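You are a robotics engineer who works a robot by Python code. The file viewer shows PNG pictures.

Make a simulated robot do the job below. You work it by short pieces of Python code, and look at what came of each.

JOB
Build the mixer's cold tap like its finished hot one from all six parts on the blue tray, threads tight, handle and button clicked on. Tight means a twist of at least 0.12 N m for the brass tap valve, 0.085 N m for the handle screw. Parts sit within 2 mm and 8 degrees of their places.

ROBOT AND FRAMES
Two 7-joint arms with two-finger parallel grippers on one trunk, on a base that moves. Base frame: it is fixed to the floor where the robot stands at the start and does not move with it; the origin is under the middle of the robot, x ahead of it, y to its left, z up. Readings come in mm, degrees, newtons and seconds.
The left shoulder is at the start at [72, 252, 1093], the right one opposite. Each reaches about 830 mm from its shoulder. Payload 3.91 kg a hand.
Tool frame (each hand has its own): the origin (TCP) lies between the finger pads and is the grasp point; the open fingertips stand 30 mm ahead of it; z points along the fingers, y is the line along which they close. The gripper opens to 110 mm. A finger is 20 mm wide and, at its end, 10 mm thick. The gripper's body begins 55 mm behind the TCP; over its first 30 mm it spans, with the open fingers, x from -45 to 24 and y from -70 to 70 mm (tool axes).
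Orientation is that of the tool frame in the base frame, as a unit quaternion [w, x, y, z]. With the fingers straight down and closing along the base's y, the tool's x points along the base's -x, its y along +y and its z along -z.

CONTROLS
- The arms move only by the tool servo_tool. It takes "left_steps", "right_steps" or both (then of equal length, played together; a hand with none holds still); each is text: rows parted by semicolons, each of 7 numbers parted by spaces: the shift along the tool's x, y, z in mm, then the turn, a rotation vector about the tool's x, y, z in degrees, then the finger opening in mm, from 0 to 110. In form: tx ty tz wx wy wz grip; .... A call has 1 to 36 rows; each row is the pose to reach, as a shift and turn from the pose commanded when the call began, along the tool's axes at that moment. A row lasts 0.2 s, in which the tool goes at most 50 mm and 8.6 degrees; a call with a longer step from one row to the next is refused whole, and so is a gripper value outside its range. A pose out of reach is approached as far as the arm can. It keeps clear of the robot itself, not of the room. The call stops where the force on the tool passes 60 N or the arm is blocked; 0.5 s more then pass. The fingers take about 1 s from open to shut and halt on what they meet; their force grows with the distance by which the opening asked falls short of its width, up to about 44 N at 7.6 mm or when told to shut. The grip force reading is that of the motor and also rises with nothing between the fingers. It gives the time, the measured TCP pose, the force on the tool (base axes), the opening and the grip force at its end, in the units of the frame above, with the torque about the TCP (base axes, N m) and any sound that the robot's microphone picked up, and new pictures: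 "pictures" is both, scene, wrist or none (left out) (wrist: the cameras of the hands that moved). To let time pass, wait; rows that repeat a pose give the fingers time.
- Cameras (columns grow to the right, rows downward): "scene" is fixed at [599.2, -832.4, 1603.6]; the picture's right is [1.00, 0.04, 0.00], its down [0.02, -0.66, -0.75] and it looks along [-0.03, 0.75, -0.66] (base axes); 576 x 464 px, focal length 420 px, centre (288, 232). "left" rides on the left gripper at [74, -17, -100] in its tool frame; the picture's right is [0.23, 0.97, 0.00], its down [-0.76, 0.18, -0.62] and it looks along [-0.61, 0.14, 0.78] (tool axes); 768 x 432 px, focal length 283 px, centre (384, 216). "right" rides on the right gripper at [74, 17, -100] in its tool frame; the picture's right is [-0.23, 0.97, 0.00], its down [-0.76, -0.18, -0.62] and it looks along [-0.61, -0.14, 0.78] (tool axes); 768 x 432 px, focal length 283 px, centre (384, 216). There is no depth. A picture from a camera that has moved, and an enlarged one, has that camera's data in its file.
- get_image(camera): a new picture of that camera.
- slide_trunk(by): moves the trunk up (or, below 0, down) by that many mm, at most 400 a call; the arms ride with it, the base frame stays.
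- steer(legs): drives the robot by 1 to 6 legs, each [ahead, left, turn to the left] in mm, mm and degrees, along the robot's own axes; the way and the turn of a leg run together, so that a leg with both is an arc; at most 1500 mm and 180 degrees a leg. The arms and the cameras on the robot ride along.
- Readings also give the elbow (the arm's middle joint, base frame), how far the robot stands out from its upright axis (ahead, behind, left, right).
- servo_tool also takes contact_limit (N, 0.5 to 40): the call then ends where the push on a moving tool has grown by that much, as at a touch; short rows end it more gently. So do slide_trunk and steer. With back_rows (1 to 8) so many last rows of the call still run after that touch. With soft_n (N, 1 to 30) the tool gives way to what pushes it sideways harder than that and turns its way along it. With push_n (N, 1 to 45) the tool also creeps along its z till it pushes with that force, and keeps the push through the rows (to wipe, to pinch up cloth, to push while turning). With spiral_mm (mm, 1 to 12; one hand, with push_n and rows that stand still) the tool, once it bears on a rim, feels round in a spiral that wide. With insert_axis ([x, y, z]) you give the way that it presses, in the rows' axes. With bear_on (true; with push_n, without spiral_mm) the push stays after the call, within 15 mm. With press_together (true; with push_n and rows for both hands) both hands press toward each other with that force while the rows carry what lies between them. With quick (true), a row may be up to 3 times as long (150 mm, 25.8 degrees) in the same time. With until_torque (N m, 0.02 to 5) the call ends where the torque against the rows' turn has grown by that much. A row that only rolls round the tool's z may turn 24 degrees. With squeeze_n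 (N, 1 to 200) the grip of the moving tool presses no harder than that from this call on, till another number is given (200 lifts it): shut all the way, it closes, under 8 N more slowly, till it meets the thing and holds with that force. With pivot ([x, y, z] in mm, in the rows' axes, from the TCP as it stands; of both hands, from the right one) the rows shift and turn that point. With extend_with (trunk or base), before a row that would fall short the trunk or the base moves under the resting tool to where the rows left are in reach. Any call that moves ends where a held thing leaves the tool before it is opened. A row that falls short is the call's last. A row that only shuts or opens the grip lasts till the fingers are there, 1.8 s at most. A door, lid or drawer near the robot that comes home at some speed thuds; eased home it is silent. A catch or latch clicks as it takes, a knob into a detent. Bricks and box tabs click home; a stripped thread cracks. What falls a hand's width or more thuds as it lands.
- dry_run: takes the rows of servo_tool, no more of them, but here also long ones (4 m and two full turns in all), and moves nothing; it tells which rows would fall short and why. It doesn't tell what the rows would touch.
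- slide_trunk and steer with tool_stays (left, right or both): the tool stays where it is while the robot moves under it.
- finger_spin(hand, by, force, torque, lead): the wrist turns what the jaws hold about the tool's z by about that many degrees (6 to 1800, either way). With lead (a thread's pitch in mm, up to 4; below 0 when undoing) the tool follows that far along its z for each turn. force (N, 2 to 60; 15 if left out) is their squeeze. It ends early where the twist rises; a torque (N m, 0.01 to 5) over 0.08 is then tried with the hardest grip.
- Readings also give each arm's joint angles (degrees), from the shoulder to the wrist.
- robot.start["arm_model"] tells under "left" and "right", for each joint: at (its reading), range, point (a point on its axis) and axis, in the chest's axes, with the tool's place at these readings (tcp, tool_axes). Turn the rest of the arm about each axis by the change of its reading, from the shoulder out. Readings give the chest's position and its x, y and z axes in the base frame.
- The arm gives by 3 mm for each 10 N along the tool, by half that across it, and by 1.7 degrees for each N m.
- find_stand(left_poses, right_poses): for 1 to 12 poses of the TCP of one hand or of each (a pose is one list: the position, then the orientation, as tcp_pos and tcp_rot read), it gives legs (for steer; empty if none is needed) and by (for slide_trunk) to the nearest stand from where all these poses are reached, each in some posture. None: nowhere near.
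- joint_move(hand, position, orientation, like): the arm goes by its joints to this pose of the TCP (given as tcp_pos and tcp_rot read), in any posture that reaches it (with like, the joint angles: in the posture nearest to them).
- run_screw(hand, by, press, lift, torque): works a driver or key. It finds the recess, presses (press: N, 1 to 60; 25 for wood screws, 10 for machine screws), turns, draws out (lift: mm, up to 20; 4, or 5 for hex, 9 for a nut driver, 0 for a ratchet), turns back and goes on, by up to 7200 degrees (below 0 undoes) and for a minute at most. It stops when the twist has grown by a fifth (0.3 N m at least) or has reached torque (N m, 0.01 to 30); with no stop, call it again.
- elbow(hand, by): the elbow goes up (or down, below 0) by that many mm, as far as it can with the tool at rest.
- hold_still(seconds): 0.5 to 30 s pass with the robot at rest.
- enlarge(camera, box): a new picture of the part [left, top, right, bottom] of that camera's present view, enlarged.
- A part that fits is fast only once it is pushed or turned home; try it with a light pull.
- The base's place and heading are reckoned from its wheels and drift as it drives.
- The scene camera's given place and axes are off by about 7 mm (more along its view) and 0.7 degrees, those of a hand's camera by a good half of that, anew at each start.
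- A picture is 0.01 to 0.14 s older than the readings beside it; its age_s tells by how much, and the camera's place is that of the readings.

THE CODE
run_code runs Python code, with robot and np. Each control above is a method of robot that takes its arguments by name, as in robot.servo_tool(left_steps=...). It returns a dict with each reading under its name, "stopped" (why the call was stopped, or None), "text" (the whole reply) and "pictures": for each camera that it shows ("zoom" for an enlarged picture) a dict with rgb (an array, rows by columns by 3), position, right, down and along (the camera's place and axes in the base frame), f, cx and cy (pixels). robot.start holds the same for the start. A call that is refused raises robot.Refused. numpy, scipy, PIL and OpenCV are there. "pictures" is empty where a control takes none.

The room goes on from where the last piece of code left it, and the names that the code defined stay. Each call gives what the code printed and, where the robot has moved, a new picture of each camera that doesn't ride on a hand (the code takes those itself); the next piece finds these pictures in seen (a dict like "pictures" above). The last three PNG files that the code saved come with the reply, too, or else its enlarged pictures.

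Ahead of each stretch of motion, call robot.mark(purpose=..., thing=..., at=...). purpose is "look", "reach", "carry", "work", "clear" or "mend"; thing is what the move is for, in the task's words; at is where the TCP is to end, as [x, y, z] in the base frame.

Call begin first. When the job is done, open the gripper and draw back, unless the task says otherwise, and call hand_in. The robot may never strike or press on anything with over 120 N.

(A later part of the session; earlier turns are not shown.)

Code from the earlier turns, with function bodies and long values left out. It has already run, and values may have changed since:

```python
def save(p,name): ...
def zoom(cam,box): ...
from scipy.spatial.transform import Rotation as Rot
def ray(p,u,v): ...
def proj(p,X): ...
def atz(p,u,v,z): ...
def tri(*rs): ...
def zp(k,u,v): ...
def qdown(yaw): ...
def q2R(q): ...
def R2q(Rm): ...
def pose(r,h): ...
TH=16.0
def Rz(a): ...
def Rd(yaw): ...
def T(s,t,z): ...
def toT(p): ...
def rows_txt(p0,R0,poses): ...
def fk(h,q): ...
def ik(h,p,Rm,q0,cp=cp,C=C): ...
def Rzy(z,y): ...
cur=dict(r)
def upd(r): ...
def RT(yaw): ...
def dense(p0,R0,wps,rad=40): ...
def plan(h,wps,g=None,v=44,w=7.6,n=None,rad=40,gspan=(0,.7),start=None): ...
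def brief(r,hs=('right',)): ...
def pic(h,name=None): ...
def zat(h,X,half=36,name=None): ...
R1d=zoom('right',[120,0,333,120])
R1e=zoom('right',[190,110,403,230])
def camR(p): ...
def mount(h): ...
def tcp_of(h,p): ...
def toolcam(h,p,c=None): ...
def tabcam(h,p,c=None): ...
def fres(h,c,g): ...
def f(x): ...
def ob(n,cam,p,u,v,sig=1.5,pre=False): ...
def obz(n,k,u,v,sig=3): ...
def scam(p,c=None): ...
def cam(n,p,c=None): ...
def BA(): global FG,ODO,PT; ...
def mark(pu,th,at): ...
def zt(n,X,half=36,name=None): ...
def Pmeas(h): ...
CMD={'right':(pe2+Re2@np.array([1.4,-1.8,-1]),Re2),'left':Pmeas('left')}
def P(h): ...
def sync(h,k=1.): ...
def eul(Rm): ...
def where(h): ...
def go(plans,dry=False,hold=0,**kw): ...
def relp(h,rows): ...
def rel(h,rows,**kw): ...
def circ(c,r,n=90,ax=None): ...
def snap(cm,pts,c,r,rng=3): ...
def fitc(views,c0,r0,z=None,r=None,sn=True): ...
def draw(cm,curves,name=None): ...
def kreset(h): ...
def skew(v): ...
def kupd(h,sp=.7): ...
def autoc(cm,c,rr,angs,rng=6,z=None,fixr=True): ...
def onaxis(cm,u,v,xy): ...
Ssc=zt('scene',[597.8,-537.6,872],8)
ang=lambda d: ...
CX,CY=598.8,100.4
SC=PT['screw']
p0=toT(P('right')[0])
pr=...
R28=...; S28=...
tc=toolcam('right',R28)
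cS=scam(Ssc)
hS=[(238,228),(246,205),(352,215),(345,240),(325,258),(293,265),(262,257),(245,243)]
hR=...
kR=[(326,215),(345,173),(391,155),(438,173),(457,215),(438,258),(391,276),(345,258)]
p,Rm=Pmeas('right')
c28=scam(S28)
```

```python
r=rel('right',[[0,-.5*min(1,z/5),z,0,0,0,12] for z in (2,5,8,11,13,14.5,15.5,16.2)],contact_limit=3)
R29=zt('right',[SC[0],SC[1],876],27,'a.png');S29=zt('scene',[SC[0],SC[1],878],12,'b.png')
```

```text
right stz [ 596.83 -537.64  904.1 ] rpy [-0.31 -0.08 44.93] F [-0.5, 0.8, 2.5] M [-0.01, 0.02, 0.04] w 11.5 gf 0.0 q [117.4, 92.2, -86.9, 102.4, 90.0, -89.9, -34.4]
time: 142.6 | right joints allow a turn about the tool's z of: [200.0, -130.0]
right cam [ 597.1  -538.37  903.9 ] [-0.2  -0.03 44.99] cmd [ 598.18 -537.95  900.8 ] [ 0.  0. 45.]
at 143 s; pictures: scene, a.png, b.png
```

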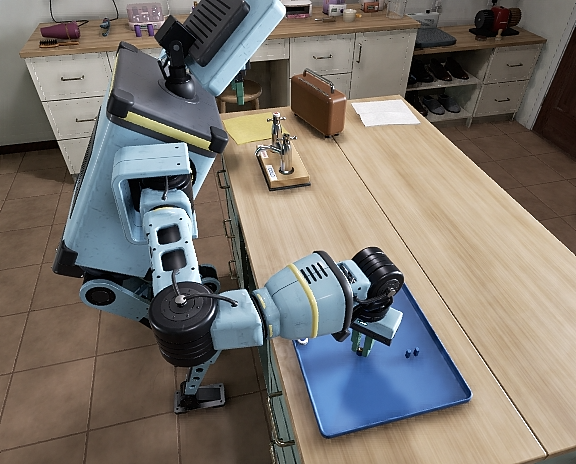

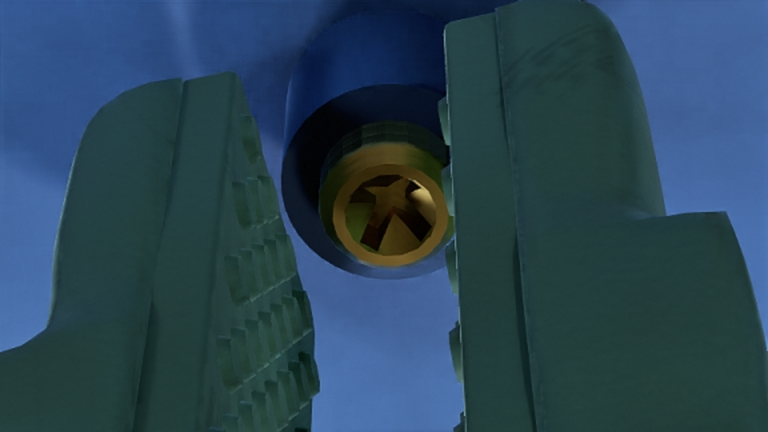

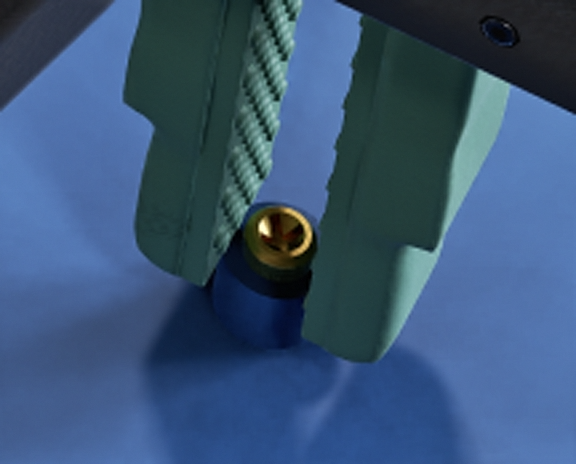

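```python
tc=toolcam('right',R29)
e=atz(tc,391,215,26.4);print(e,fitc([(tc,[(281,180),(292,140),(325,103),(385,83),(430,93),(295,228),(330,262),(390,280),(435,270)])],[0,0,30],7,r=7))
dx,dy=np.clip(e[:2],-1,1)*.7
r=rel('right',[[dx,dy,-.6,0,0,0,12],[dx,dy,-.6,0,0,0,0]],squeeze_n=12)
R30=zt('right',[SC[0],SC[1],876],27,'a.png')
```

```text
circle [-0.33  0.87 30.2   7.  ] rms 0.01
[-0.4   0.86 26.4 ] [-0.33  0.87 30.2   7.  ]
right stz [ 596.37 -537.4   905.9 ] rpy [-0.1   0.06 44.83] F [-0.3, -0.3, 2.4] M [0.02, 0.0, -0.05] w 7.8 gf 29.9 q [117.4, 92.1, -86.9, 102.5, 90.1, -90.2, -34.1]
time: 143.3 | right joints allow a turn about the tool's z of: [200.0, -130.0]
right cam [ 596.84 -536.77  904.18] [-0.08  0.03 44.94] cmd [ 597.95 -537.33  901.4 ] [ 0.  0. 45.]
at 143 s; pictures: scene, a.png
```

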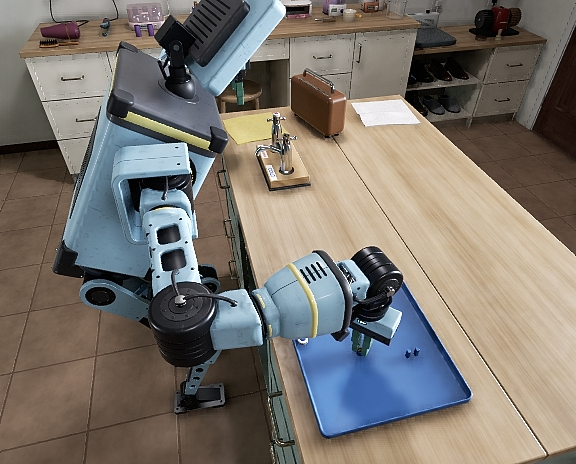

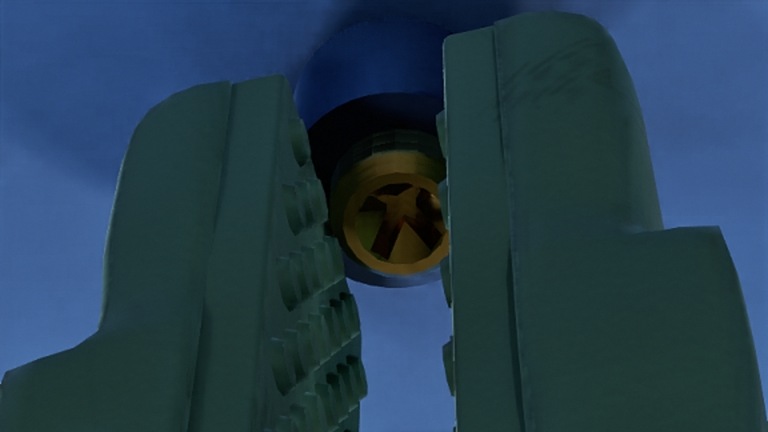

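```python
mark('carry','handle screw',T(CX,CY,1046))
r=rel('right',[[0,0,-z,0,0,0,0] for z in (1.5,4,7,11,16,23,32)])
p,Rm=Pmeas('right');X=toT(p+Rm@np.array([0,0,33]))
R31=zt('right',X,27,'a.png');S31=zt('scene',X,12,'b.png')
```

```text
right stz [ 597.25 -537.97  937.3 ] rpy [ 0.06  0.1  44.83] F [0.0, 1.0, -0.2] M [-0.01, -0.01, -0.02] w 7.6 gf 29.8 q [119.1, 91.7, -83.2, 102.0, 91.2, -95.7, -34.2]
time: 145.2 | right joints allow a turn about the tool's z of: [200.0, -130.0]
right cam [ 597.65 -537.93  935.73] [ 0.07  0.12 44.94] cmd [ 597.95 -537.33  933.4 ] [ 0.  0. 45.]
at 145 s; pictures: scene, a.png, b.png
```

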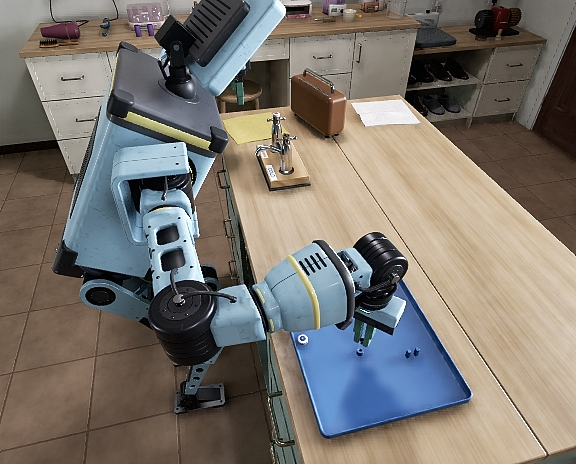

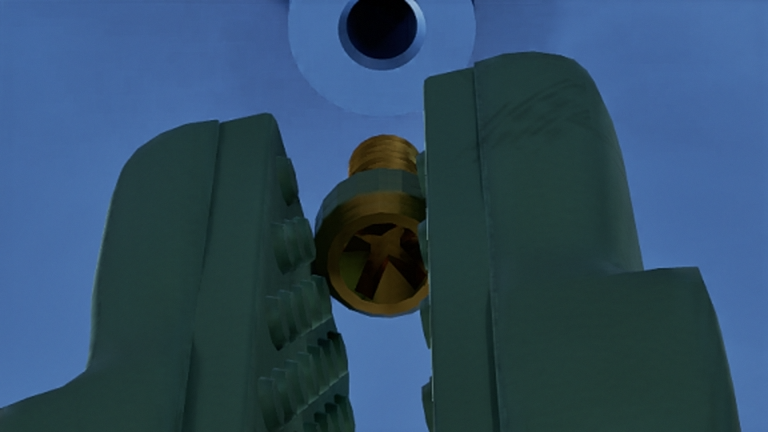

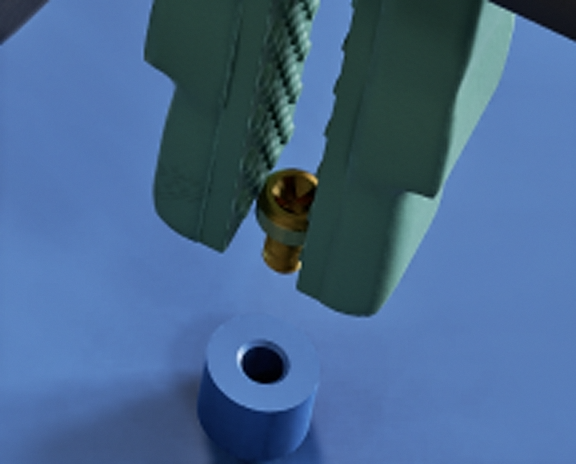

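```python
tc=toolcam('right',R31)
print('head',atz(tc,383,263,26.3),[atz(tc,383,134,z) for z in (38,39,40,41)])
c31=scam(S31);p,Rm=Pmeas('right');t2=lambda x:proj(c31,toT(p+Rm@np.array(x)))
d=((np.array([223,252])-t2([9.75,4.7,30]))+(np.array([296,290])-t2([9.75,-4.7,30])))/2;print(d,t2([-.3,0,26.3])+d)
for z in (38,39,40,41):
    cc=np.array([t2(x) for x in circ([-.3,0,z],2.3)])+d;print(z,cc[np.argmax(cc[:,1])])
p0=toT(P('right')[0])
pr=plan('right',[(T(p0[0],p0[1]+20,990),RT(45)),(T(CX,CY-110,1088),RT(45)),(T(CX,CY,1088),RT(45)),(T(CX,CY,1066),RT(45))],rad=40)
if go({'right':pr},dry=True):
    r=go({'right':pr},hold=4)
    R32=zt('right',[598,100,1020],36,'a.png');L32=zt('left',[598,100,1015],36,'b.png')
```

```text
head [-0.12 -0.1  26.3 ] [array([ 2.9,  0.6, 38. ]), array([ 2.42,  0.49, 39.  ]), array([ 1.95,  0.37, 40.  ]), array([ 1.48,  0.26, 41.  ])]
[ 2.16 -2.3 ] [297.2  192.81]
38 [288.2  264.86]
39 [287.2  269.58]
40 [286.2 274.3]
41 [285.2  279.02]
dry: every row is in reach
right stz [ 597.04  102.71 1066.5 ] rpy [ 0.06  0.1  44.83] F [0.4, -0.5, 0.4] M [0.04, 0.02, 0.01] w 7.6 gf 29.6 q [140.9, 0.5, -83.7, 90.1, 110.9, -96.1, 47.3]
time: 149.8 | right joints allow a turn about the tool's z of: [130.0, -220.0]
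right cam [ 597.67  102.45 1065.28] [ 0.14  0.14 45.01] cmd [ 598.8  100.4 1066. ] [ 0.  0. 45.]
at 150 s; pictures: scene, a.png, b.png
```

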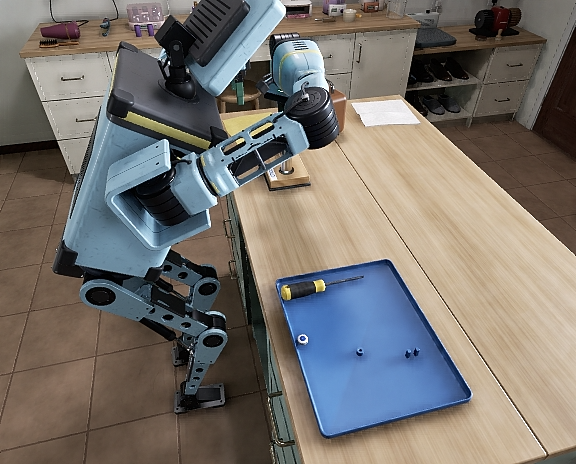

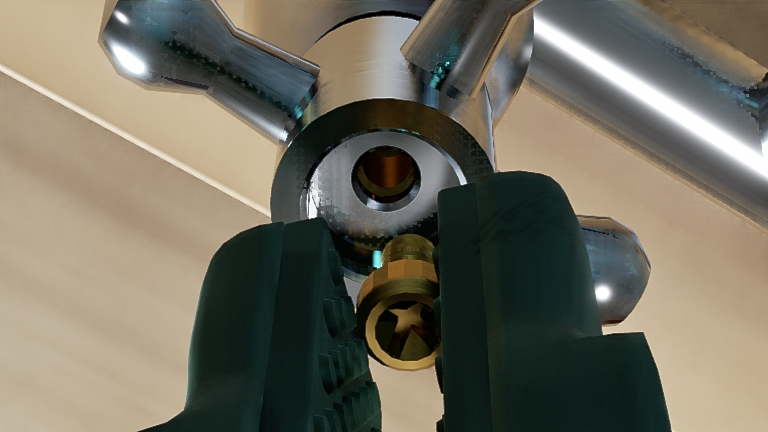

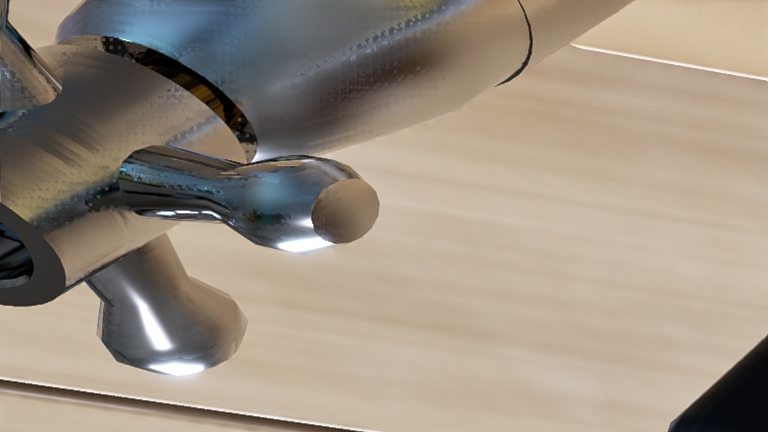

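```python
tc=toolcam('right',R32)
xh=fitc([(tc,[(270,205),(277,165),(300,131),(340,105),(385,98),(430,107),(467,130),(490,163),(350,278+0)][:8])],[0,0,51],11,r=11)
hole=atz(tc,385.5,178,xh[2]+7.6);print(hole,atz(tc,409,233,40))
dx,dy=(xh[:2]+hole[:2])/2*.85;dz=xh[2]-34;print(dx,dy,dz)
r=rel('right',[[dx*k,dy*k,dz*z,0,0,0,0] for k,z in [(.5,.08),(1,.25),(1,.45),(1,.65),(1,.82),(1,.94),(1,1)]],hold=1,contact_limit=3)
R33=zt('right',[598,100,1015],27,'a.png')
```

```text
circle [-0.61 -2.38 51.22 11.  ] rms 0.02
[-0.74 -2.51 58.82] [ 1.87  0.51 40.  ]
-0.5739391939746029 -2.0793582895712275 17.21519322591483
right stz [ 599.55  100.22 1050.3 ] rpy [ 0.06  0.1  44.93] F [0.4, -0.2, 0.4] M [0.03, -0.02, -0.03] w 7.6 gf 29.6 q [139.2, 1.1, -84.8, 91.5, 109.3, -94.8, 47.5]
time: 151.6 | right joints allow a turn about the tool's z of: [140.0, -220.0]
right cam [ 599.63   99.69 1049.63] [ 0.1   0.18 45.  ] cmd [ 600.68   99.34 1048.78] [ 0.  0. 45.]
at 152 s; pictures: scene, a.png
```

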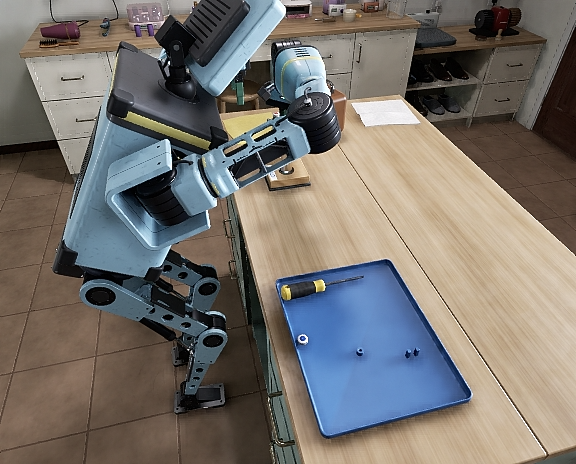

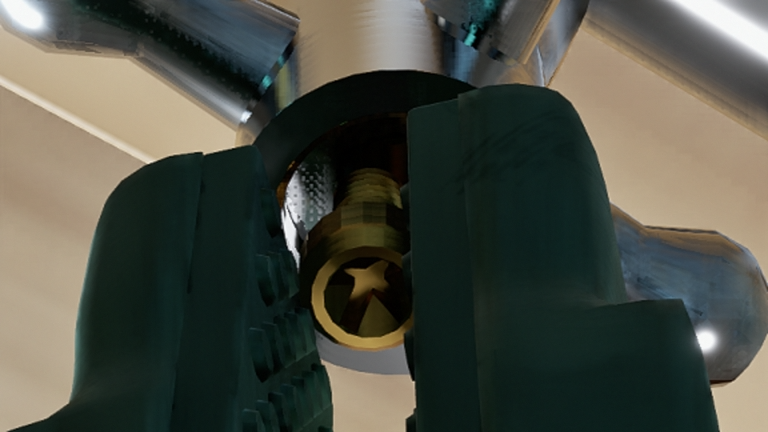

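```python
def gam(p,g=.55): return (255*(p['rgb']/255.)**g).astype(np.uint8)
tc=toolcam('right',R33)
xh=fitc([(tc,[(256,141),(285,109),(335,80),(395,69),(440,73),(472,85),(330,362),(360,372),(400,374)])],[0,0,35],11,r=11)
xh2=fitc([(tc,[(256,141),(285,109),(335,80),(395,69),(440,73),(472,85),(330,362),(360,372),(400,374)])],[0,0,35],11,z=35)
tc['rgb']=gam(R33);draw(tc,[circ(xh[:3]+[0,0,7.6],3.5,30),circ([-.3,0,40],2.3,20)],'a.png');
```

```text
circle [-0.05  1.87 34.05 11.  ] rms 0.02
circle [-0.53  1.77 35.   11.08] rms 0.02
at 152 s; pictures: a.png
```

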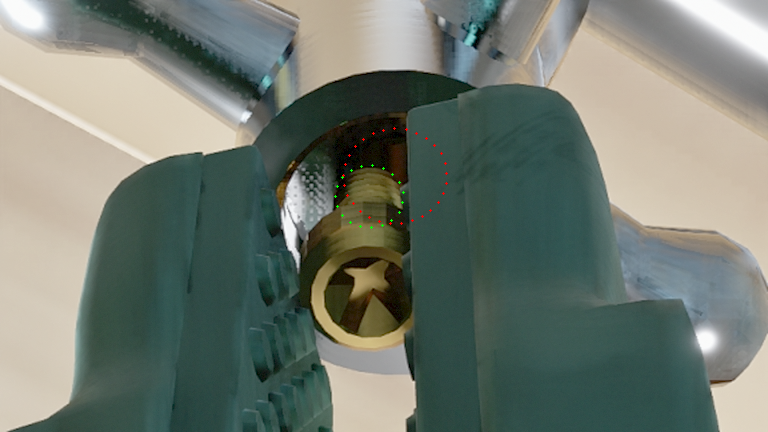

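```python
def cup(guess,name='a.png'):
    z=zt('right',[598,100,1015],27);tc=toolcam('right',z)
    x=autoc(tc,guess,11,list(range(-30,41,7))+list(range(165,196,6)),rng=14)
    tc['rgb']=gam(z);draw(tc,[circ(x[:3],11,40),circ(x[:3]+[0,0,7.6],3.5,20)],name);return x
r=rel('right',[[0,.6,0,0,0,0,0],[0,1.2,.3,0,0,0,0]],hold=2)
xh=cup([-.2,.6,34])
```

```text
right stz [ 600.24   99.71 1050.4 ] rpy [ 0.06  0.1  44.93] F [-0.3, 0.4, -0.1] M [0.03, 0.0, -0.01] w 7.6 gf 29.8 q [139.3, 1.1, -84.7, 91.6, 109.4, -94.8, 47.6]
time: 152.5 | right joints allow a turn about the tool's z of: [140.0, -220.0]
right cam [ 598.64  100.29 1049.63] [ 0.13  0.1  44.94] cmd [ 599.83  100.18 1048.48] [ 0.  0. 45.]
circle [-0.67  1.   34.52 11.  ] rms 0.37
circle [-0.53  1.18 34.19 11.  ] rms 0.07
at 153 s; pictures: scene, a.png
```

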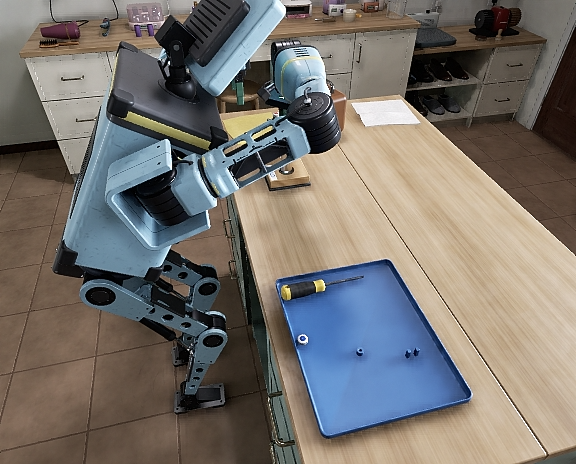

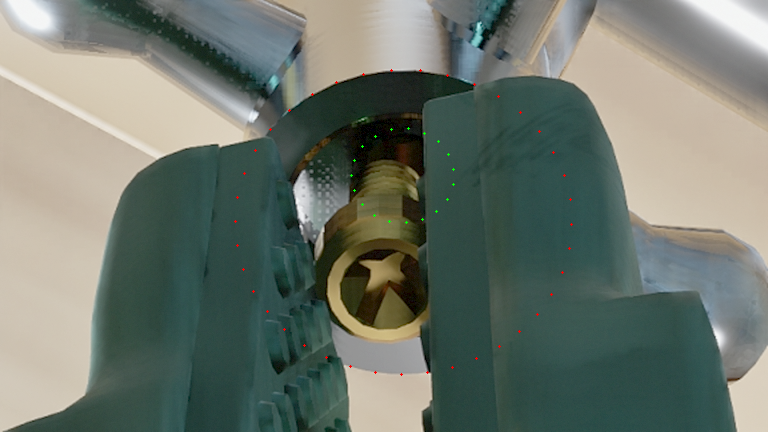

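```python
r=rel('right',[[-.1,.7,0,0,0,0,0],[-.15,1.1,.5,0,0,0,0],[-.15,1.1,1.2,0,0,0,0],[-.15,1.1,1.8,0,0,0,0]],contact_limit=2.5)
xh=cup([-.3,.1,32.4])
```

```text
right stz [ 597.64  101.92 1048.3 ] rpy [-0.1   0.06 44.93] F [1.6, -1.9, 0.6] M [-0.05, 0.01, 0.0] w 7.6 gf 29.4 q [139.2, 0.8, -84.8, 91.7, 109.3, -94.7, 48.0]
time: 153.6 | right joints allow a turn about the tool's z of: [130.0, -220.0]
right cam [ 596.33  102.23 1047.96] [ 0.07  0.17 45.02] cmd [ 599.16  101.07 1046.68] [ 0.  0. 45.]
circle [-0.41 -0.72 32.72 11.  ] rms 0.45
circle [-0.53 -0.88 32.99 11.  ] rms 0.09
at 154 s; pictures: scene, a.png
```

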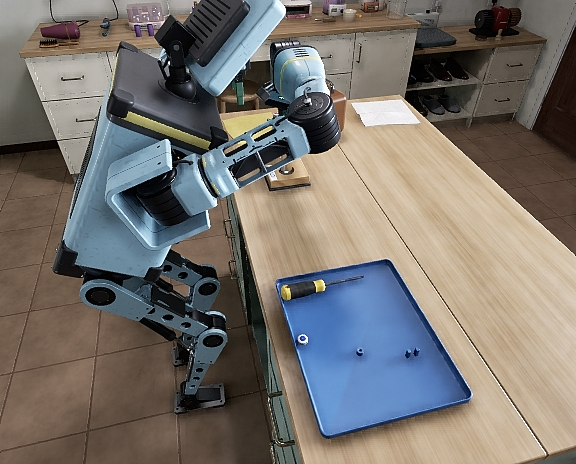

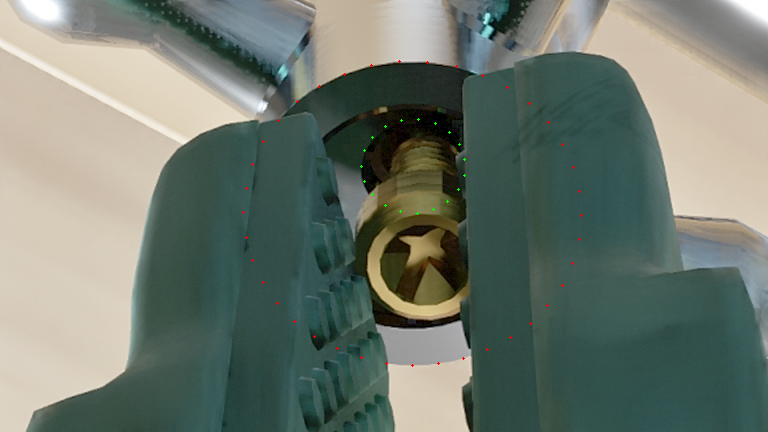

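```python
r=rel('right',[[0,-.5,.2,0,0,0,0],[0,-.6,1,0,0,0,0],[0,-.6,1.8,0,0,0,0],[0,-.6,2.5,0,0,0,0]],contact_limit=4)
xh=cup([-.3,-.2,30.6])
```

```text
right stz [ 597.66  100.87 1046.1 ] rpy [ 0.06  0.1  44.93] F [-1.0, 0.2, 0.2] M [0.01, 0.01, 0.05] w 7.6 gf 29.6 q [138.9, 1.0, -84.9, 92.0, 109.0, -94.5, 48.0]
time: 154.6 | right joints allow a turn about the tool's z of: [130.0, -220.0]
right cam [ 598.31  100.09 1046.61] [ 0.15  0.11 44.96] cmd [ 599.58  100.64 1044.18] [ 0.  0. 45.]
circle [-0.57 -0.26 30.71 11.  ] rms 0.34
circle [-0.54 -0.26 30.63 11.  ] rms 0.12
at 155 s; pictures: scene, a.png
```

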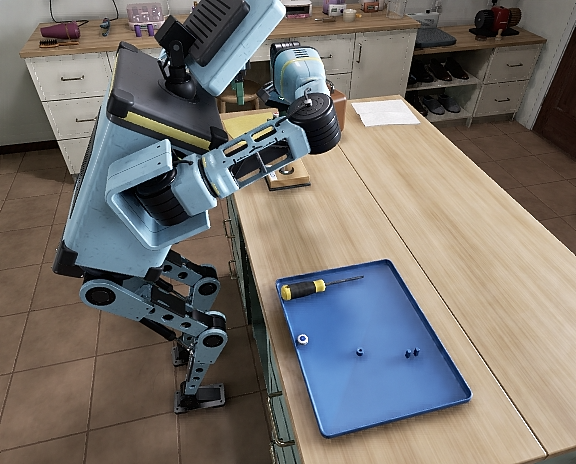

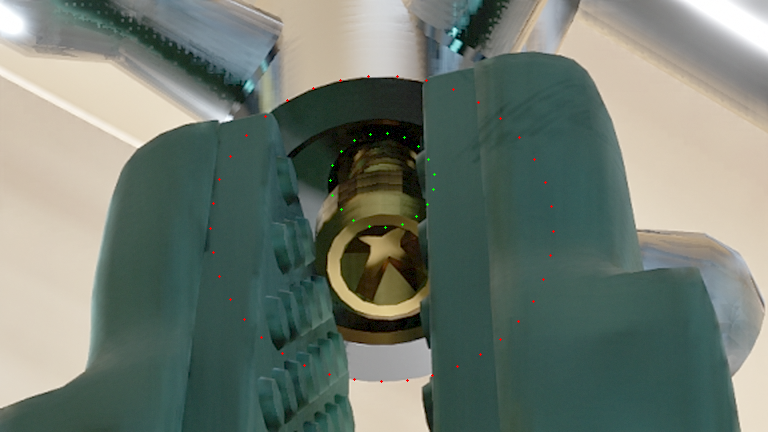

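```python
mark('clear','handle screw',T(CX,CY,1075))
r=rel('right',[[0,0,.3,0,0,0,0],[0,0,.3,0,0,0,16],[0,0,-2,0,0,0,22],[0,0,-10,0,0,0,32],[0,0,-21,0,0,0,42],[0,0,-28,0,0,0,48]])
R34=zt('right',[598,100,1015],27,'a.png');L34=zt('left',[598,100,1015],27,'b.png')
Sd=zt('scene',[578,-355,875],42,'c.png')
```

```text
right stz [ 599.26   99.58 1075.7 ] rpy [-0.26  0.02 44.93] F [-0.4, -0.6, 0.2] M [0.0, -0.01, 0.02] w 47.7 gf 0.0 q [141.7, 0.7, -83.4, 89.3, 111.5, -96.7, 46.5]
time: 156.4 | right joints allow a turn about the tool's z of: [140.0, -220.0]
right cam [ 599.53  100.1  1074.62] [-0.04  0.07 45.12] cmd [ 599.58  100.64 1072.18] [ 0.  0. 45.]
at 156 s; pictures: scene, a.png, b.png, c.png
```

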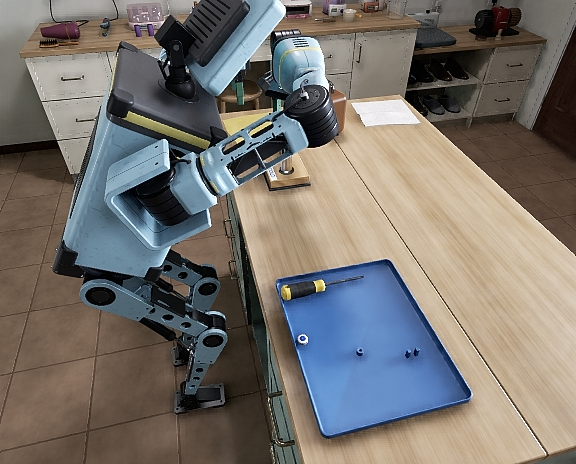

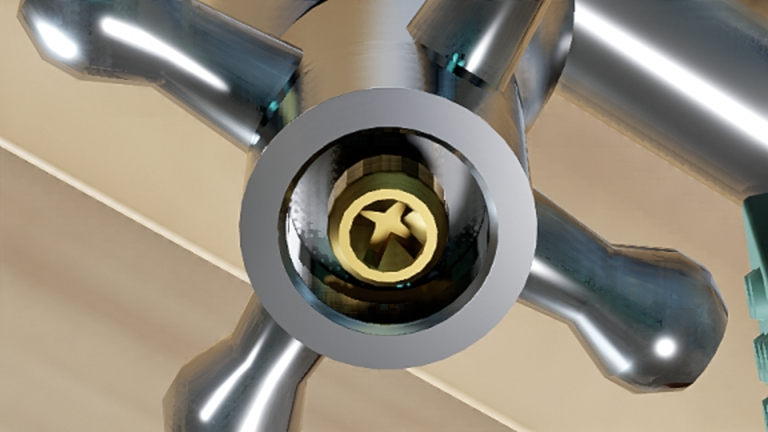

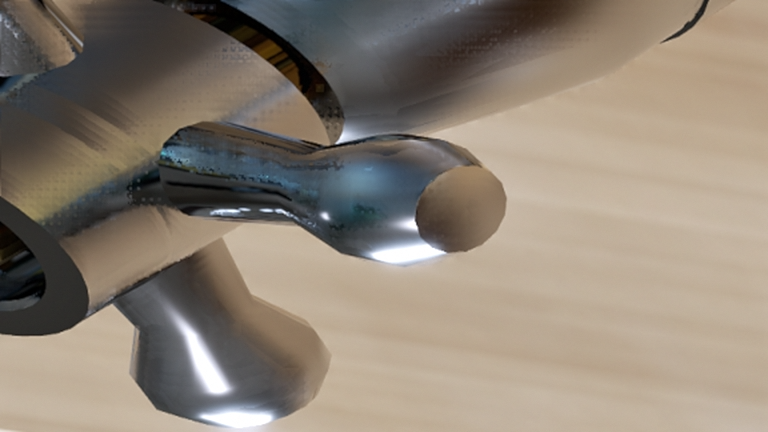

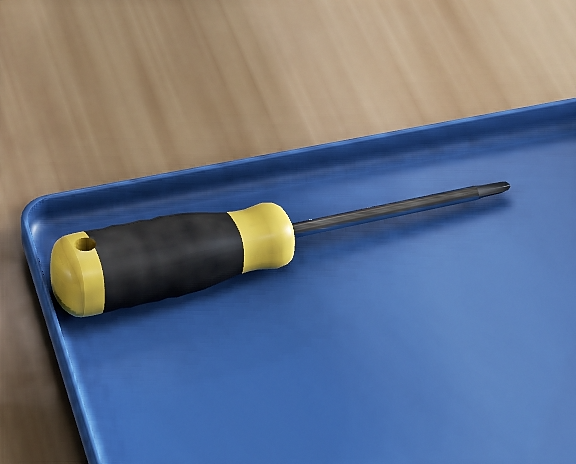

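```python
x=fitc([(cam('right',R34),[(240,228),(283,128),(388,87),(494,128),(538,228),(494,328),(388,369),(283,328)])],[599,100,1015],11,r=11);print('head',onaxis(cam('right',R34),388,235,x))
cd=scam(Sd);c1=cam('right',R1d);c1e=cam('right',R1e)
# axis = intersection of the two planes through the centre lines
def plane(cm,a,b):
    o,d1=ray(cm,*a);_,d2=ray(cm,*b);n=np.cross(d1,d2);return o,n/np.linalg.norm(n)
o1,n1=plane(cd,(297,226.5),(510,185.5));o2,n2=plane(c1e,(174,22),(342,268))
u=np.cross(n1,n2);u/=np.linalg.norm(u);u*=np.sign(u[0]);tip0=tri(ray(cd,510,185.5),ray(c1e,342,268))[0];print(u,tip0,np.degrees(np.arctan2(u[1],u[0])),np.degrees(np.arcsin(u[2])))
def prof(cm,uv,tip,u):
    o,d=ray(cm,*uv);n=np.cross(u,d);rr=abs((o-tip)@n)/np.linalg.norm(n);k=np.linalg.lstsq(np.c_[-u,-d],o-tip,rcond=None)[0][0];return round(k,1),round(rr,1)
print([prof(cd,uv,tip0,u) for uv in [(50,268),(62,237),(84,231),(130,222),(175,213),(200,211),(227,211),(245,208),(268,202),(285,210)]])
print([prof(cd,uv,tip0,u) for uv in [(62,305),(80,317),(103,312),(150,302),(190,294),(215,285),(243,273),(260,268),(280,267),(293,257)]])
print([prof(c1,uv,tip0,u) for uv in [(150,28),(123,85),(148,125),(200,205),(260,285),(331,354),(360,410)]])
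print([prof(c1,uv,tip0,u) for uv in [(245,35),(275,75),(325,155),(375,235),(410,314),(448,372)]])
```

```text
circle [ 599.03  100.72 1015.43   11.  ] rms 0.02
head [ 599.03  100.72 1015.56]
[ 0.99  0.08 -0.08] [ 681.01 -347.63  868.6 ] 4.457042738266726 -4.424907853130618
[(np.float64(206.8), np.float64(2.5)), (np.float64(199.5), np.float64(13.8)), (np.float64(190.0), np.float64(14.5)), (np.float64(170.1), np.float64(14.7)), (np.float64(150.4), np.float64(14.9)), (np.float64(139.6), np.float64(13.8)), (np.float64(128.0), np.float64(11.8)), (np.float64(120.0), np.float64(11.6)), (np.float64(109.5), np.float64(12.3)), (np.float64(102.8), np.float64(7.7))]
[(np.float64(204.7), np.float64(13.0)), (np.float64(198.3), np.float64(19.1)), (np.float64(188.5), np.float64(18.9)), (np.float64(168.2), np.float64(18.6)), (np.float64(150.7), np.float64(18.6)), (np.float64(139.4), np.float64(17.0)), (np.float64(126.4), np.float64(14.4)), (np.float64(118.7), np.float64(13.8)), (np.float64(110.0), np.float64(15.0)), (np.float64(103.5), np.float64(12.0))]
[(np.float64(205.9), np.float64(1.9)), (np.float64(198.2), np.float64(15.1)), (np.float64(189.5), np.float64(15.9)), (np.float64(171.0), np.float64(17.2)), (np.float64(149.8), np.float64(16.8)), (np.float64(127.6), np.float64(12.1)), (np.float64(111.3), np.float64(14.8))]
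[(np.float64(198.2), np.float64(16.7)), (np.float64(189.0), np.float64(17.6)), (np.float64(170.0), np.float64(17.4)), (np.float64(149.1), np.float64(17.2)), (np.float64(128.0), np.float64(13.4)), (np.float64(109.8), np.float64(13.5))]
at 156 s; pictures: none, as the robot has not moved
```

```python
u0=np.array([np.cos(np.radians(4.6)),np.sin(np.radians(4.6)),-np.tan(np.radians(3.9))]);u0/=np.linalg.norm(u0)
tip0=np.array([680.8,-347.7,869.])
def Rxz(x,z):
    x=np.array(x,float);x/=np.linalg.norm(x);z=np.array(z,float);z-=x*(z@x);z/=np.linalg.norm(z);return Rz(TH)@np.c_[x,np.cross(z,x),z]
Rp=Rxz(-u0,[0,0,-1]);Pp=T(*(tip0-153*u0))-17.5*Rp[:,2];print(toT(Pp))
AZ=65;zh=np.array([np.cos(np.radians(AZ)),np.sin(np.radians(AZ)),0]);Rh=Rxz([0,0,1],zh)
HO=np.array([625,-10,1125.])   # point of the driver's axis between the right fingers
Ph=T(*(HO-17.5*zh));RL=RT(AZ-90)
d=robot.dry_run(right_steps=rows_txt(*P('right'),[(Pp-80*Rp[:,2],Rp,46),(Pp,Rp,46),(Pp-80*Rp[:,2],Rp,46),(Ph,Rh,46),(Ph-70*Rh[:,2],Rh,46)]));print(d['text'])
W=[(T(560,230,1200),RT(-10),50),(T(HO[0],HO[1],HO[2]+95),RL,50),(T(HO[0],HO[1],HO[2]+24),RL,50),(T(CX,CY,1210),RL,50),(T(CX,CY,1190),RT(100),50)]
d=robot.dry_run(right_steps=rows_txt(*P('right'),[(Pp-80*Rp[:,2],Rp,46),(Ph,Rh,33),(Ph,Rh,33),(Ph-70*Rh[:,2],Rh,46),(Ph-70*Rh[:,2],Rh,46)]),left_steps=rows_txt(*P('left'),W));print(d['text'])
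C_=np.array(cur['chest axes']).T;cp_=np.array(cur['chest position'])
q=np.array(cur['right_joint angles'])
for p_,R_ in [(Pp,Rp),(Ph,Rh),(Ph-70*Rh[:,2],Rh)]:
    q,e,el=ik('right',p_,R_,q,cp_,C_);print(q.round(),e,toT(el).round())
q=np.array(cur['left_joint angles'])
for p_,R_,_ in W:
    q,e,el=ik('left',p_,R_,q,cp_,C_);print(q.round(),e,toT(el).round())
```

```text
[ 529.83 -359.85  896.87]
right hand would fall short: row 5 (row 5: joint 4 at its end (1 is at the shoulder); short by 42.0 mm and 0.0 degrees; the last pose is in reach with the trunk moved by -100.0 mm; with extend_with the robot looks for a place from which the rows are in reach)
right hand would fall short: row 4, 5 (row 4: joint 4 at its end (1 is at the shoulder); short by 41.0 mm and 0.0 degrees; the last pose is in reach with the trunk moved by -100.0 mm; with extend_with the robot looks for a place from which the rows are in reach)
[127.  88. -98. 135.  92. -92.  42.] 0.0 [ 311. -563. 1093.]
[ 143.   57. -107.  141.  164.   18.  116.] 0.0 [ 462. -495. 1163.]
[ 148.   73. -112.  144.  138.    4.  141.] 9.9 [ 384. -542. 1140.]
[ 159.   46.  -82.  109.  -50.  112. -116.] 0.0 [ 461.  490. 1256.]
[ 158.    3.  -83.   71.  -56.  108. -129.] 0.0 [ 530.  262. 1298.]
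[ 152.    6.  -86.   83.  -59.  100. -125.] 0.0 [ 550.  281. 1270.]
[ 158.   23.  -83.   93.  -53.  108. -127.] 0.0 [ 516.  376. 1289.]
[ 170.   24. -101.   96.  -44.   95.  -10.] 0.0 [ 476.  379. 1331.]
at 156 s; pictures: scene
```

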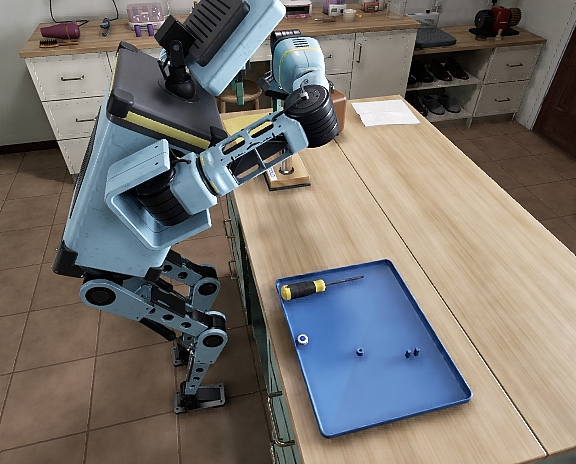

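```python
AZ=80;BE=np.radians(35);zh=np.array([np.cos(np.radians(AZ)),np.sin(np.radians(AZ)),0]);ez=np.array([0,0,1.])
uh=-np.cos(BE)*ez-np.sin(BE)*zh;zr=np.cos(BE)*zh-np.sin(BE)*ez
Rh=Rxz(-uh,zr);HO=np.array([590,-50,1090.]);Ph=T(*(HO-17.5*zr));RLh=Rz(TH)@Rzy(uh,zr);RL=RT(AZ-90)
W=[(T(560,230,1170),RT(-5),50),(T(*(HO-100*uh)),RLh,50),(T(*(HO-24*uh)),RLh,50),(T(CX,CY,1210),RL,50),(T(CX,CY,1190),RT(100),50)]
d=robot.dry_run(right_steps=rows_txt(*P('right'),[(Pp-80*Rp[:,2],Rp,46)]+[(Ph,Rh,33)]*4),left_steps=rows_txt(*P('left'),W));print(d['text'])
q=np.array(cur['right_joint angles'])
for p_,R_ in [(Pp,Rp),(Ph,Rh)]:
    q,e,el=ik('right',p_,R_,q,cp_,C_);print(q.round(),e,toT(el).round())
q=np.array(cur['left_joint angles'])
for p_,R_,_ in W:
    q,e,el=ik('left',p_,R_,q,cp_,C_);print(q.round(),e,toT(el).round())
```

```text
every row is in reach
[127.  88. -98. 135.  92. -92.  42.] 0.0 [ 311. -563. 1093.]
[146.  60. -94. 132. 120. -40. 170.] 0.0 [ 447. -502. 1174.]
[ 157.   47.  -83.  114.  -52.  109. -110.] 0.0 [ 463.  498. 1242.]
[ 143.   26.  -77.  101.  -53.   74. -108.] 0.0 [ 550.  395. 1221.]
[ 139.   22.  -81.  106.  -60.   66. -104.] 0.0 [ 567.  370. 1202.]
[ 158.   23.  -84.   93.  -52.  107. -112.] 0.0 [ 514.  377. 1292.]
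[ 170.   24. -101.   96.  -44.   95.  -10.] 0.0 [ 476.  379. 1331.]
at 156 s; pictures: scene
```

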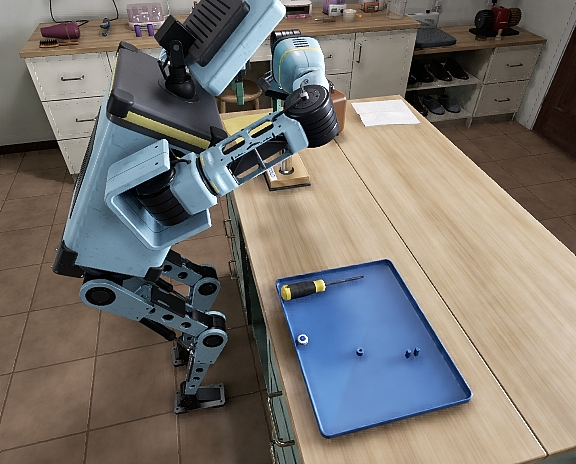

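```python
def nrm(v): v=np.array(v,float);return v/np.linalg.norm(v)
for uu,zz,ho in [((.25,-.45,-.85),(.1,1,-.5),(620,-50,1080)),((.4,-.4,-.82),(.15,1,-.4),(630,-50,1080)),((.35,-.3,-.89),(.1,1,-.3),(630,-40,1080))]:
    uh=nrm(uu);zr=nrm(zz-uh*(uh@zz));HO=np.array(ho,float)
    Rh=Rxz(-uh,zr);Ph=T(*(HO-17.5*zr));RLh=Rz(TH)@Rzy(uh,zr)
    print(uh,zr,'turns',np.degrees(Rot.from_matrix(Rh@Rp.T).magnitude()).round(),np.degrees(Rot.from_matrix(RLh@RT(0).T).magnitude()).round())
    q=np.array([127,88,-98,135,92,-92,42.]);q,e,el=ik('right',Ph,Rh,q,cp_,C_);print(q.round(),e,toT(el).round())
    W=[(T(570,230,1160),RT(0),50),(T(*(HO-100*uh)),RLh,50),(T(*(HO-24*uh)),RLh,50),(T(CX,CY,1215),RT(0),50),(T(CX,CY,1200),RT(45),50),(T(CX,CY,1200),RT(90),50),(T(CX,CY,1200),RT(170),50)]
    q=np.array(cur['left_joint angles'])
    for p_,R_,_ in W[:3]:
        q,e,el=ik('left',p_,R_,q,cp_,C_)
    print(q.round(),e,toT(el).round())
    d=robot.dry_run(right_steps=rows_txt(*P('right'),[(Pp-80*Rp[:,2],Rp,46)]+[(Ph,Rh,33)]*6),left_steps=rows_txt(*P('left'),W));print(d['text'])
```

```text
[ 0.25 -0.45 -0.86] [ 0.09  0.89 -0.45] turns 100.0 31.0
[136.  60. -93. 127. 131. -35. 132.] 0.0 [ 455. -505. 1143.]
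[147.  19. -87. 111. -80.  66. -85.] 0.0 [ 555.  354. 1240.]
every row is in reach
[ 0.4  -0.4  -0.82] [ 0.14  0.92 -0.38] turns 97.0 35.0
[133.  61. -91. 127. 129. -30. 122.] 0.0 [ 451. -509. 1132.]
[148.  17. -88. 114. -90.  68. -81.] 0.0 [ 554.  344. 1248.]
left hand would fall short: row 2 (row 2: the arm would meet the robot's body; short by 15.0 mm and 2.0 degrees; the last pose is in reach with the trunk moved by 150.0 mm; with extend_with the robot looks for a place from which the rows are in reach)
[ 0.35 -0.3  -0.89] [ 0.09  0.95 -0.28] turns 102.0 27.0
[128.  61. -90. 126. 139. -27. 113.] 0.0 [ 458. -506. 1119.]
[150.  15. -88. 109. -83.  74. -85.] 0.0 [ 553.  332. 1256.]
left hand would fall short: row 2 (row 2: the arm would meet the robot's body; short by 59.0 mm and 7.0 degrees; the last pose is in reach with the trunk moved by 150.0 mm; with extend_with the robot looks for a place from which the rows are in reach)
at 156 s; pictures: scene
```

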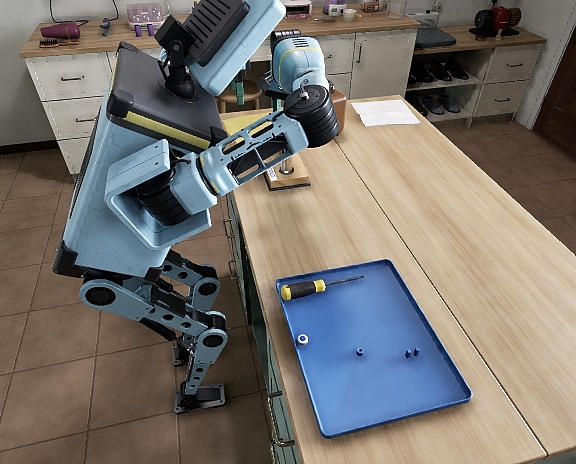

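```python
uh=nrm((.2,-.47,-.86));zz=np.array((.1,1,-.5));zr=nrm(zz-uh*(uh@zz));HO=np.array([640,-50,1065.])
Rh=Rxz(-uh,zr);Ph=T(*(HO-17.5*zr));RLh=Rz(TH)@Rzy(uh,zr)
CMD['right']=(P('right')[0]+T(-.8,0,2.),P('right')[1])
p0=toT(P('right')[0])
pr=plan('right',[(T(p0[0]-10,p0[1]-60,1080),RT(40)),(Pp-110*Rp[:,2]+T(0,30,0),Rp),(Pp-70*Rp[:,2],Rp),(Pp-32*Rp[:,2],Rp)],g=46,rad=30)
if go({'right':pr},dry=True):
    mark('reach','screwdriver',Pp)
    r=go({'right':pr},hold=1)
    R35=zt('right',tip0-153*u0,100,'a.png')
```

```text
dry: every row is in reach
right stz [ 531.54 -362.25  929.1 ] rpy [-0.22  3.89  4.75] F [0.6, -0.4, -0.5] M [0.01, -0.03, 0.0] w 44.9 gf 0.1 q [125.1, 88.1, -89.4, 134.5, 96.3, -96.7, 42.3]
time: 159.8 | right joints allow a turn about the tool's z of: [130.0, -210.0]
right cam [ 531.46 -361.1   928.93] [-0.24  3.86  4.87] cmd [ 532.   -359.67  928.79] [0.  3.9 4.6]
at 160 s; pictures: scene, a.png
```

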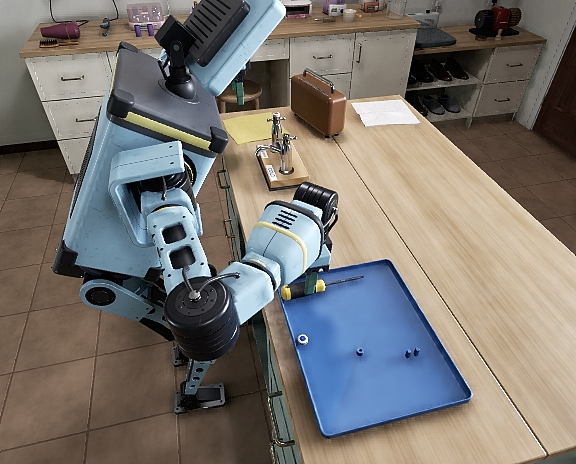

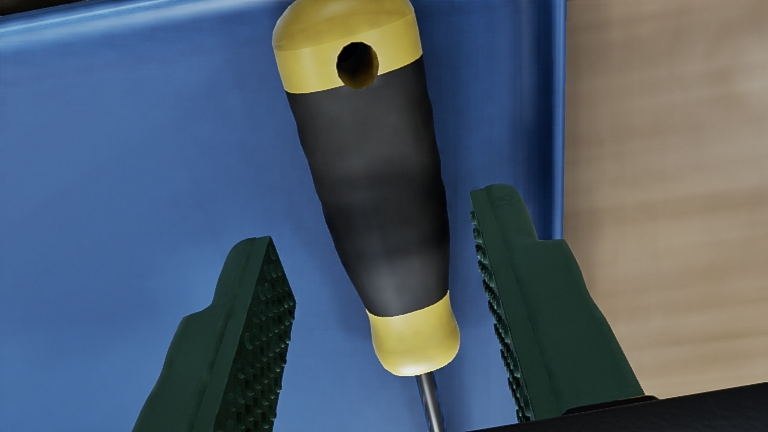

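```python
tc=toolcam('right',R35)
E=[(atz(tc,*a_,49.5),atz(tc,*b_,49.5)) for a_,b_ in [((285,91),(423,54)),((305,160),(434,127)),((333,243),(449,213)),((367,312),(449,291))]]
for a_,b_ in E: print(a_,b_,(a_+b_)/2)
print(atz(tc,436,428,49.5))
dy=float(np.clip(np.mean([(a_+b_)[1]/2 for a_,b_ in E]),-2.5,2.5))*.6
r=rel('right',[[0,dy*k,z,0,0,0,46] for k,z in [(.5,3),(1,10),(1,18),(1,25),(1,29.5),(1,31)]]+[[0,dy,31,0,0,0,0]],squeeze_n=200)
R36=zt('right',tip0-153*u0,100,'a.png')
```

```text
[ 34.75 -13.67  49.5 ] [35.13 18.79 49.5 ] [34.94  2.56 49.5 ]
[ 18.28 -14.09  49.5 ] [18.84 18.37 49.5 ] [18.56  2.14 49.5 ]
[ -5.18 -13.64  49.5 ] [-3.8 18.3 49.5] [-4.49  2.33 49.5 ]
[-29.07 -10.14  49.5 ] [-27.48  14.44  49.5 ] [-28.27   2.15  49.5 ]
[-80.82   1.25  49.5 ]
right stz [ 529.29 -359.21  897.5 ] rpy [-0.33  3.91  4.74] F [0.1, -0.4, 0.0] M [0.01, 0.01, 0.04] w 32.5 gf 43.6 q [120.9, 88.3, -91.8, 135.4, 91.5, -92.1, 42.6]
time: 162.2 | right joints allow a turn about the tool's z of: [130.0, -210.0]
right cam [ 531.26 -359.34  897.17] [-0.32  3.76  4.79] cmd [ 529.79 -358.47  897.86] [0.  3.9 4.6]
at 162 s; pictures: scene, a.png
```

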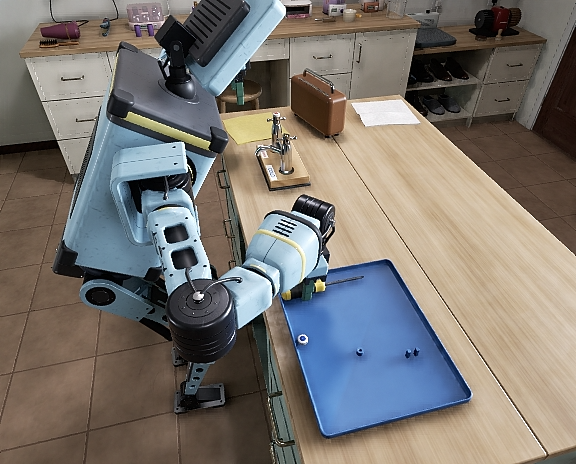

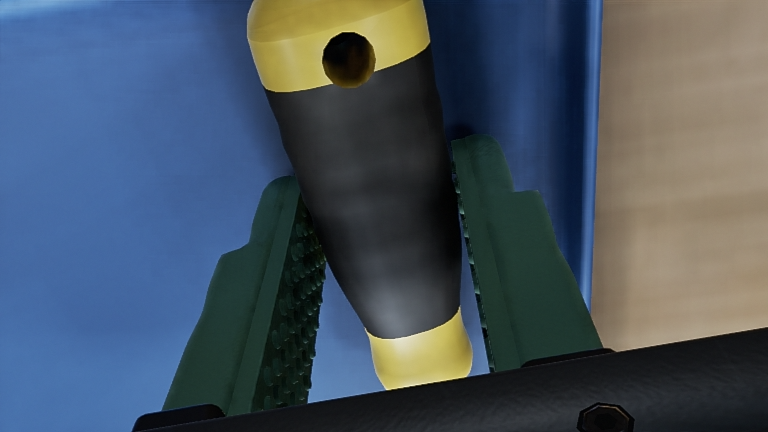

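```python
PICK=(P('right')[0].copy(),P('right')[1].copy());PICKm=Pmeas('right')
sync('left',.5)
pr=plan('right',[(PICK[0]+T(4,0,80),Rp),(Ph,Rh)],rad=50)
pl=plan('left',[(T(530,300,1150),RT(0)),(T(*(HO-108*uh)),RLh)],n=len(pr),g=52,rad=70)
print(len(pr),len(pl))
if go({'right':pr,'left':pl},dry=True):
    mark('carry','screwdriver',Ph)
    r=go({'right':pr,'left':pl},hold=2)
    R37=pic('right','a.png');L37=zoom('left',[213,50,555,242]);save(L37,'b.png');S37=zt('scene',HO+40*uh,60,'c.png')
```

```text
18 18
dry: every row is in reach
right stz [ 636.82  -64.74 1073.1 ] rpy [ 25.58  59.33 -66.6 ] F [-0.2, -0.3, -0.7] M [0.02, 0.04, 0.0] w 32.5 gf 43.9 q [132.7, 58.7, -91.9, 123.5, 129.6, -36.0, 132.2]
left stz [ 619.24    1.99 1157.7 ] rpy [-27.88 -12.78   0.88] F [-0.4, 0.1, 0.0] M [0.0, 0.0, 0.01] w 52.2 gf 0.1 q [149.2, 24.9, -81.4, 107.2, -69.1, 72.2, -94.5]
time: 166.3 | left joints allow a turn about the tool's z of: [80.0, -270.0] | right joints allow a turn about the tool's z of: [70.0, -320.0]
right cam [ 637.82  -66.63 1070.4 ] [ 25.69  59.4  -66.47] cmd [ 638.38  -65.45 1073.06] [ 25.52  59.29 -66.95]
left cam [ 618.      1.21 1158.04] [-27.91 -12.89   0.67] cmd [ 618.41    0.75 1157.86] [-28.19 -12.71   0.73]
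at 166 s; pictures: scene, a.png, b.png, c.png
```

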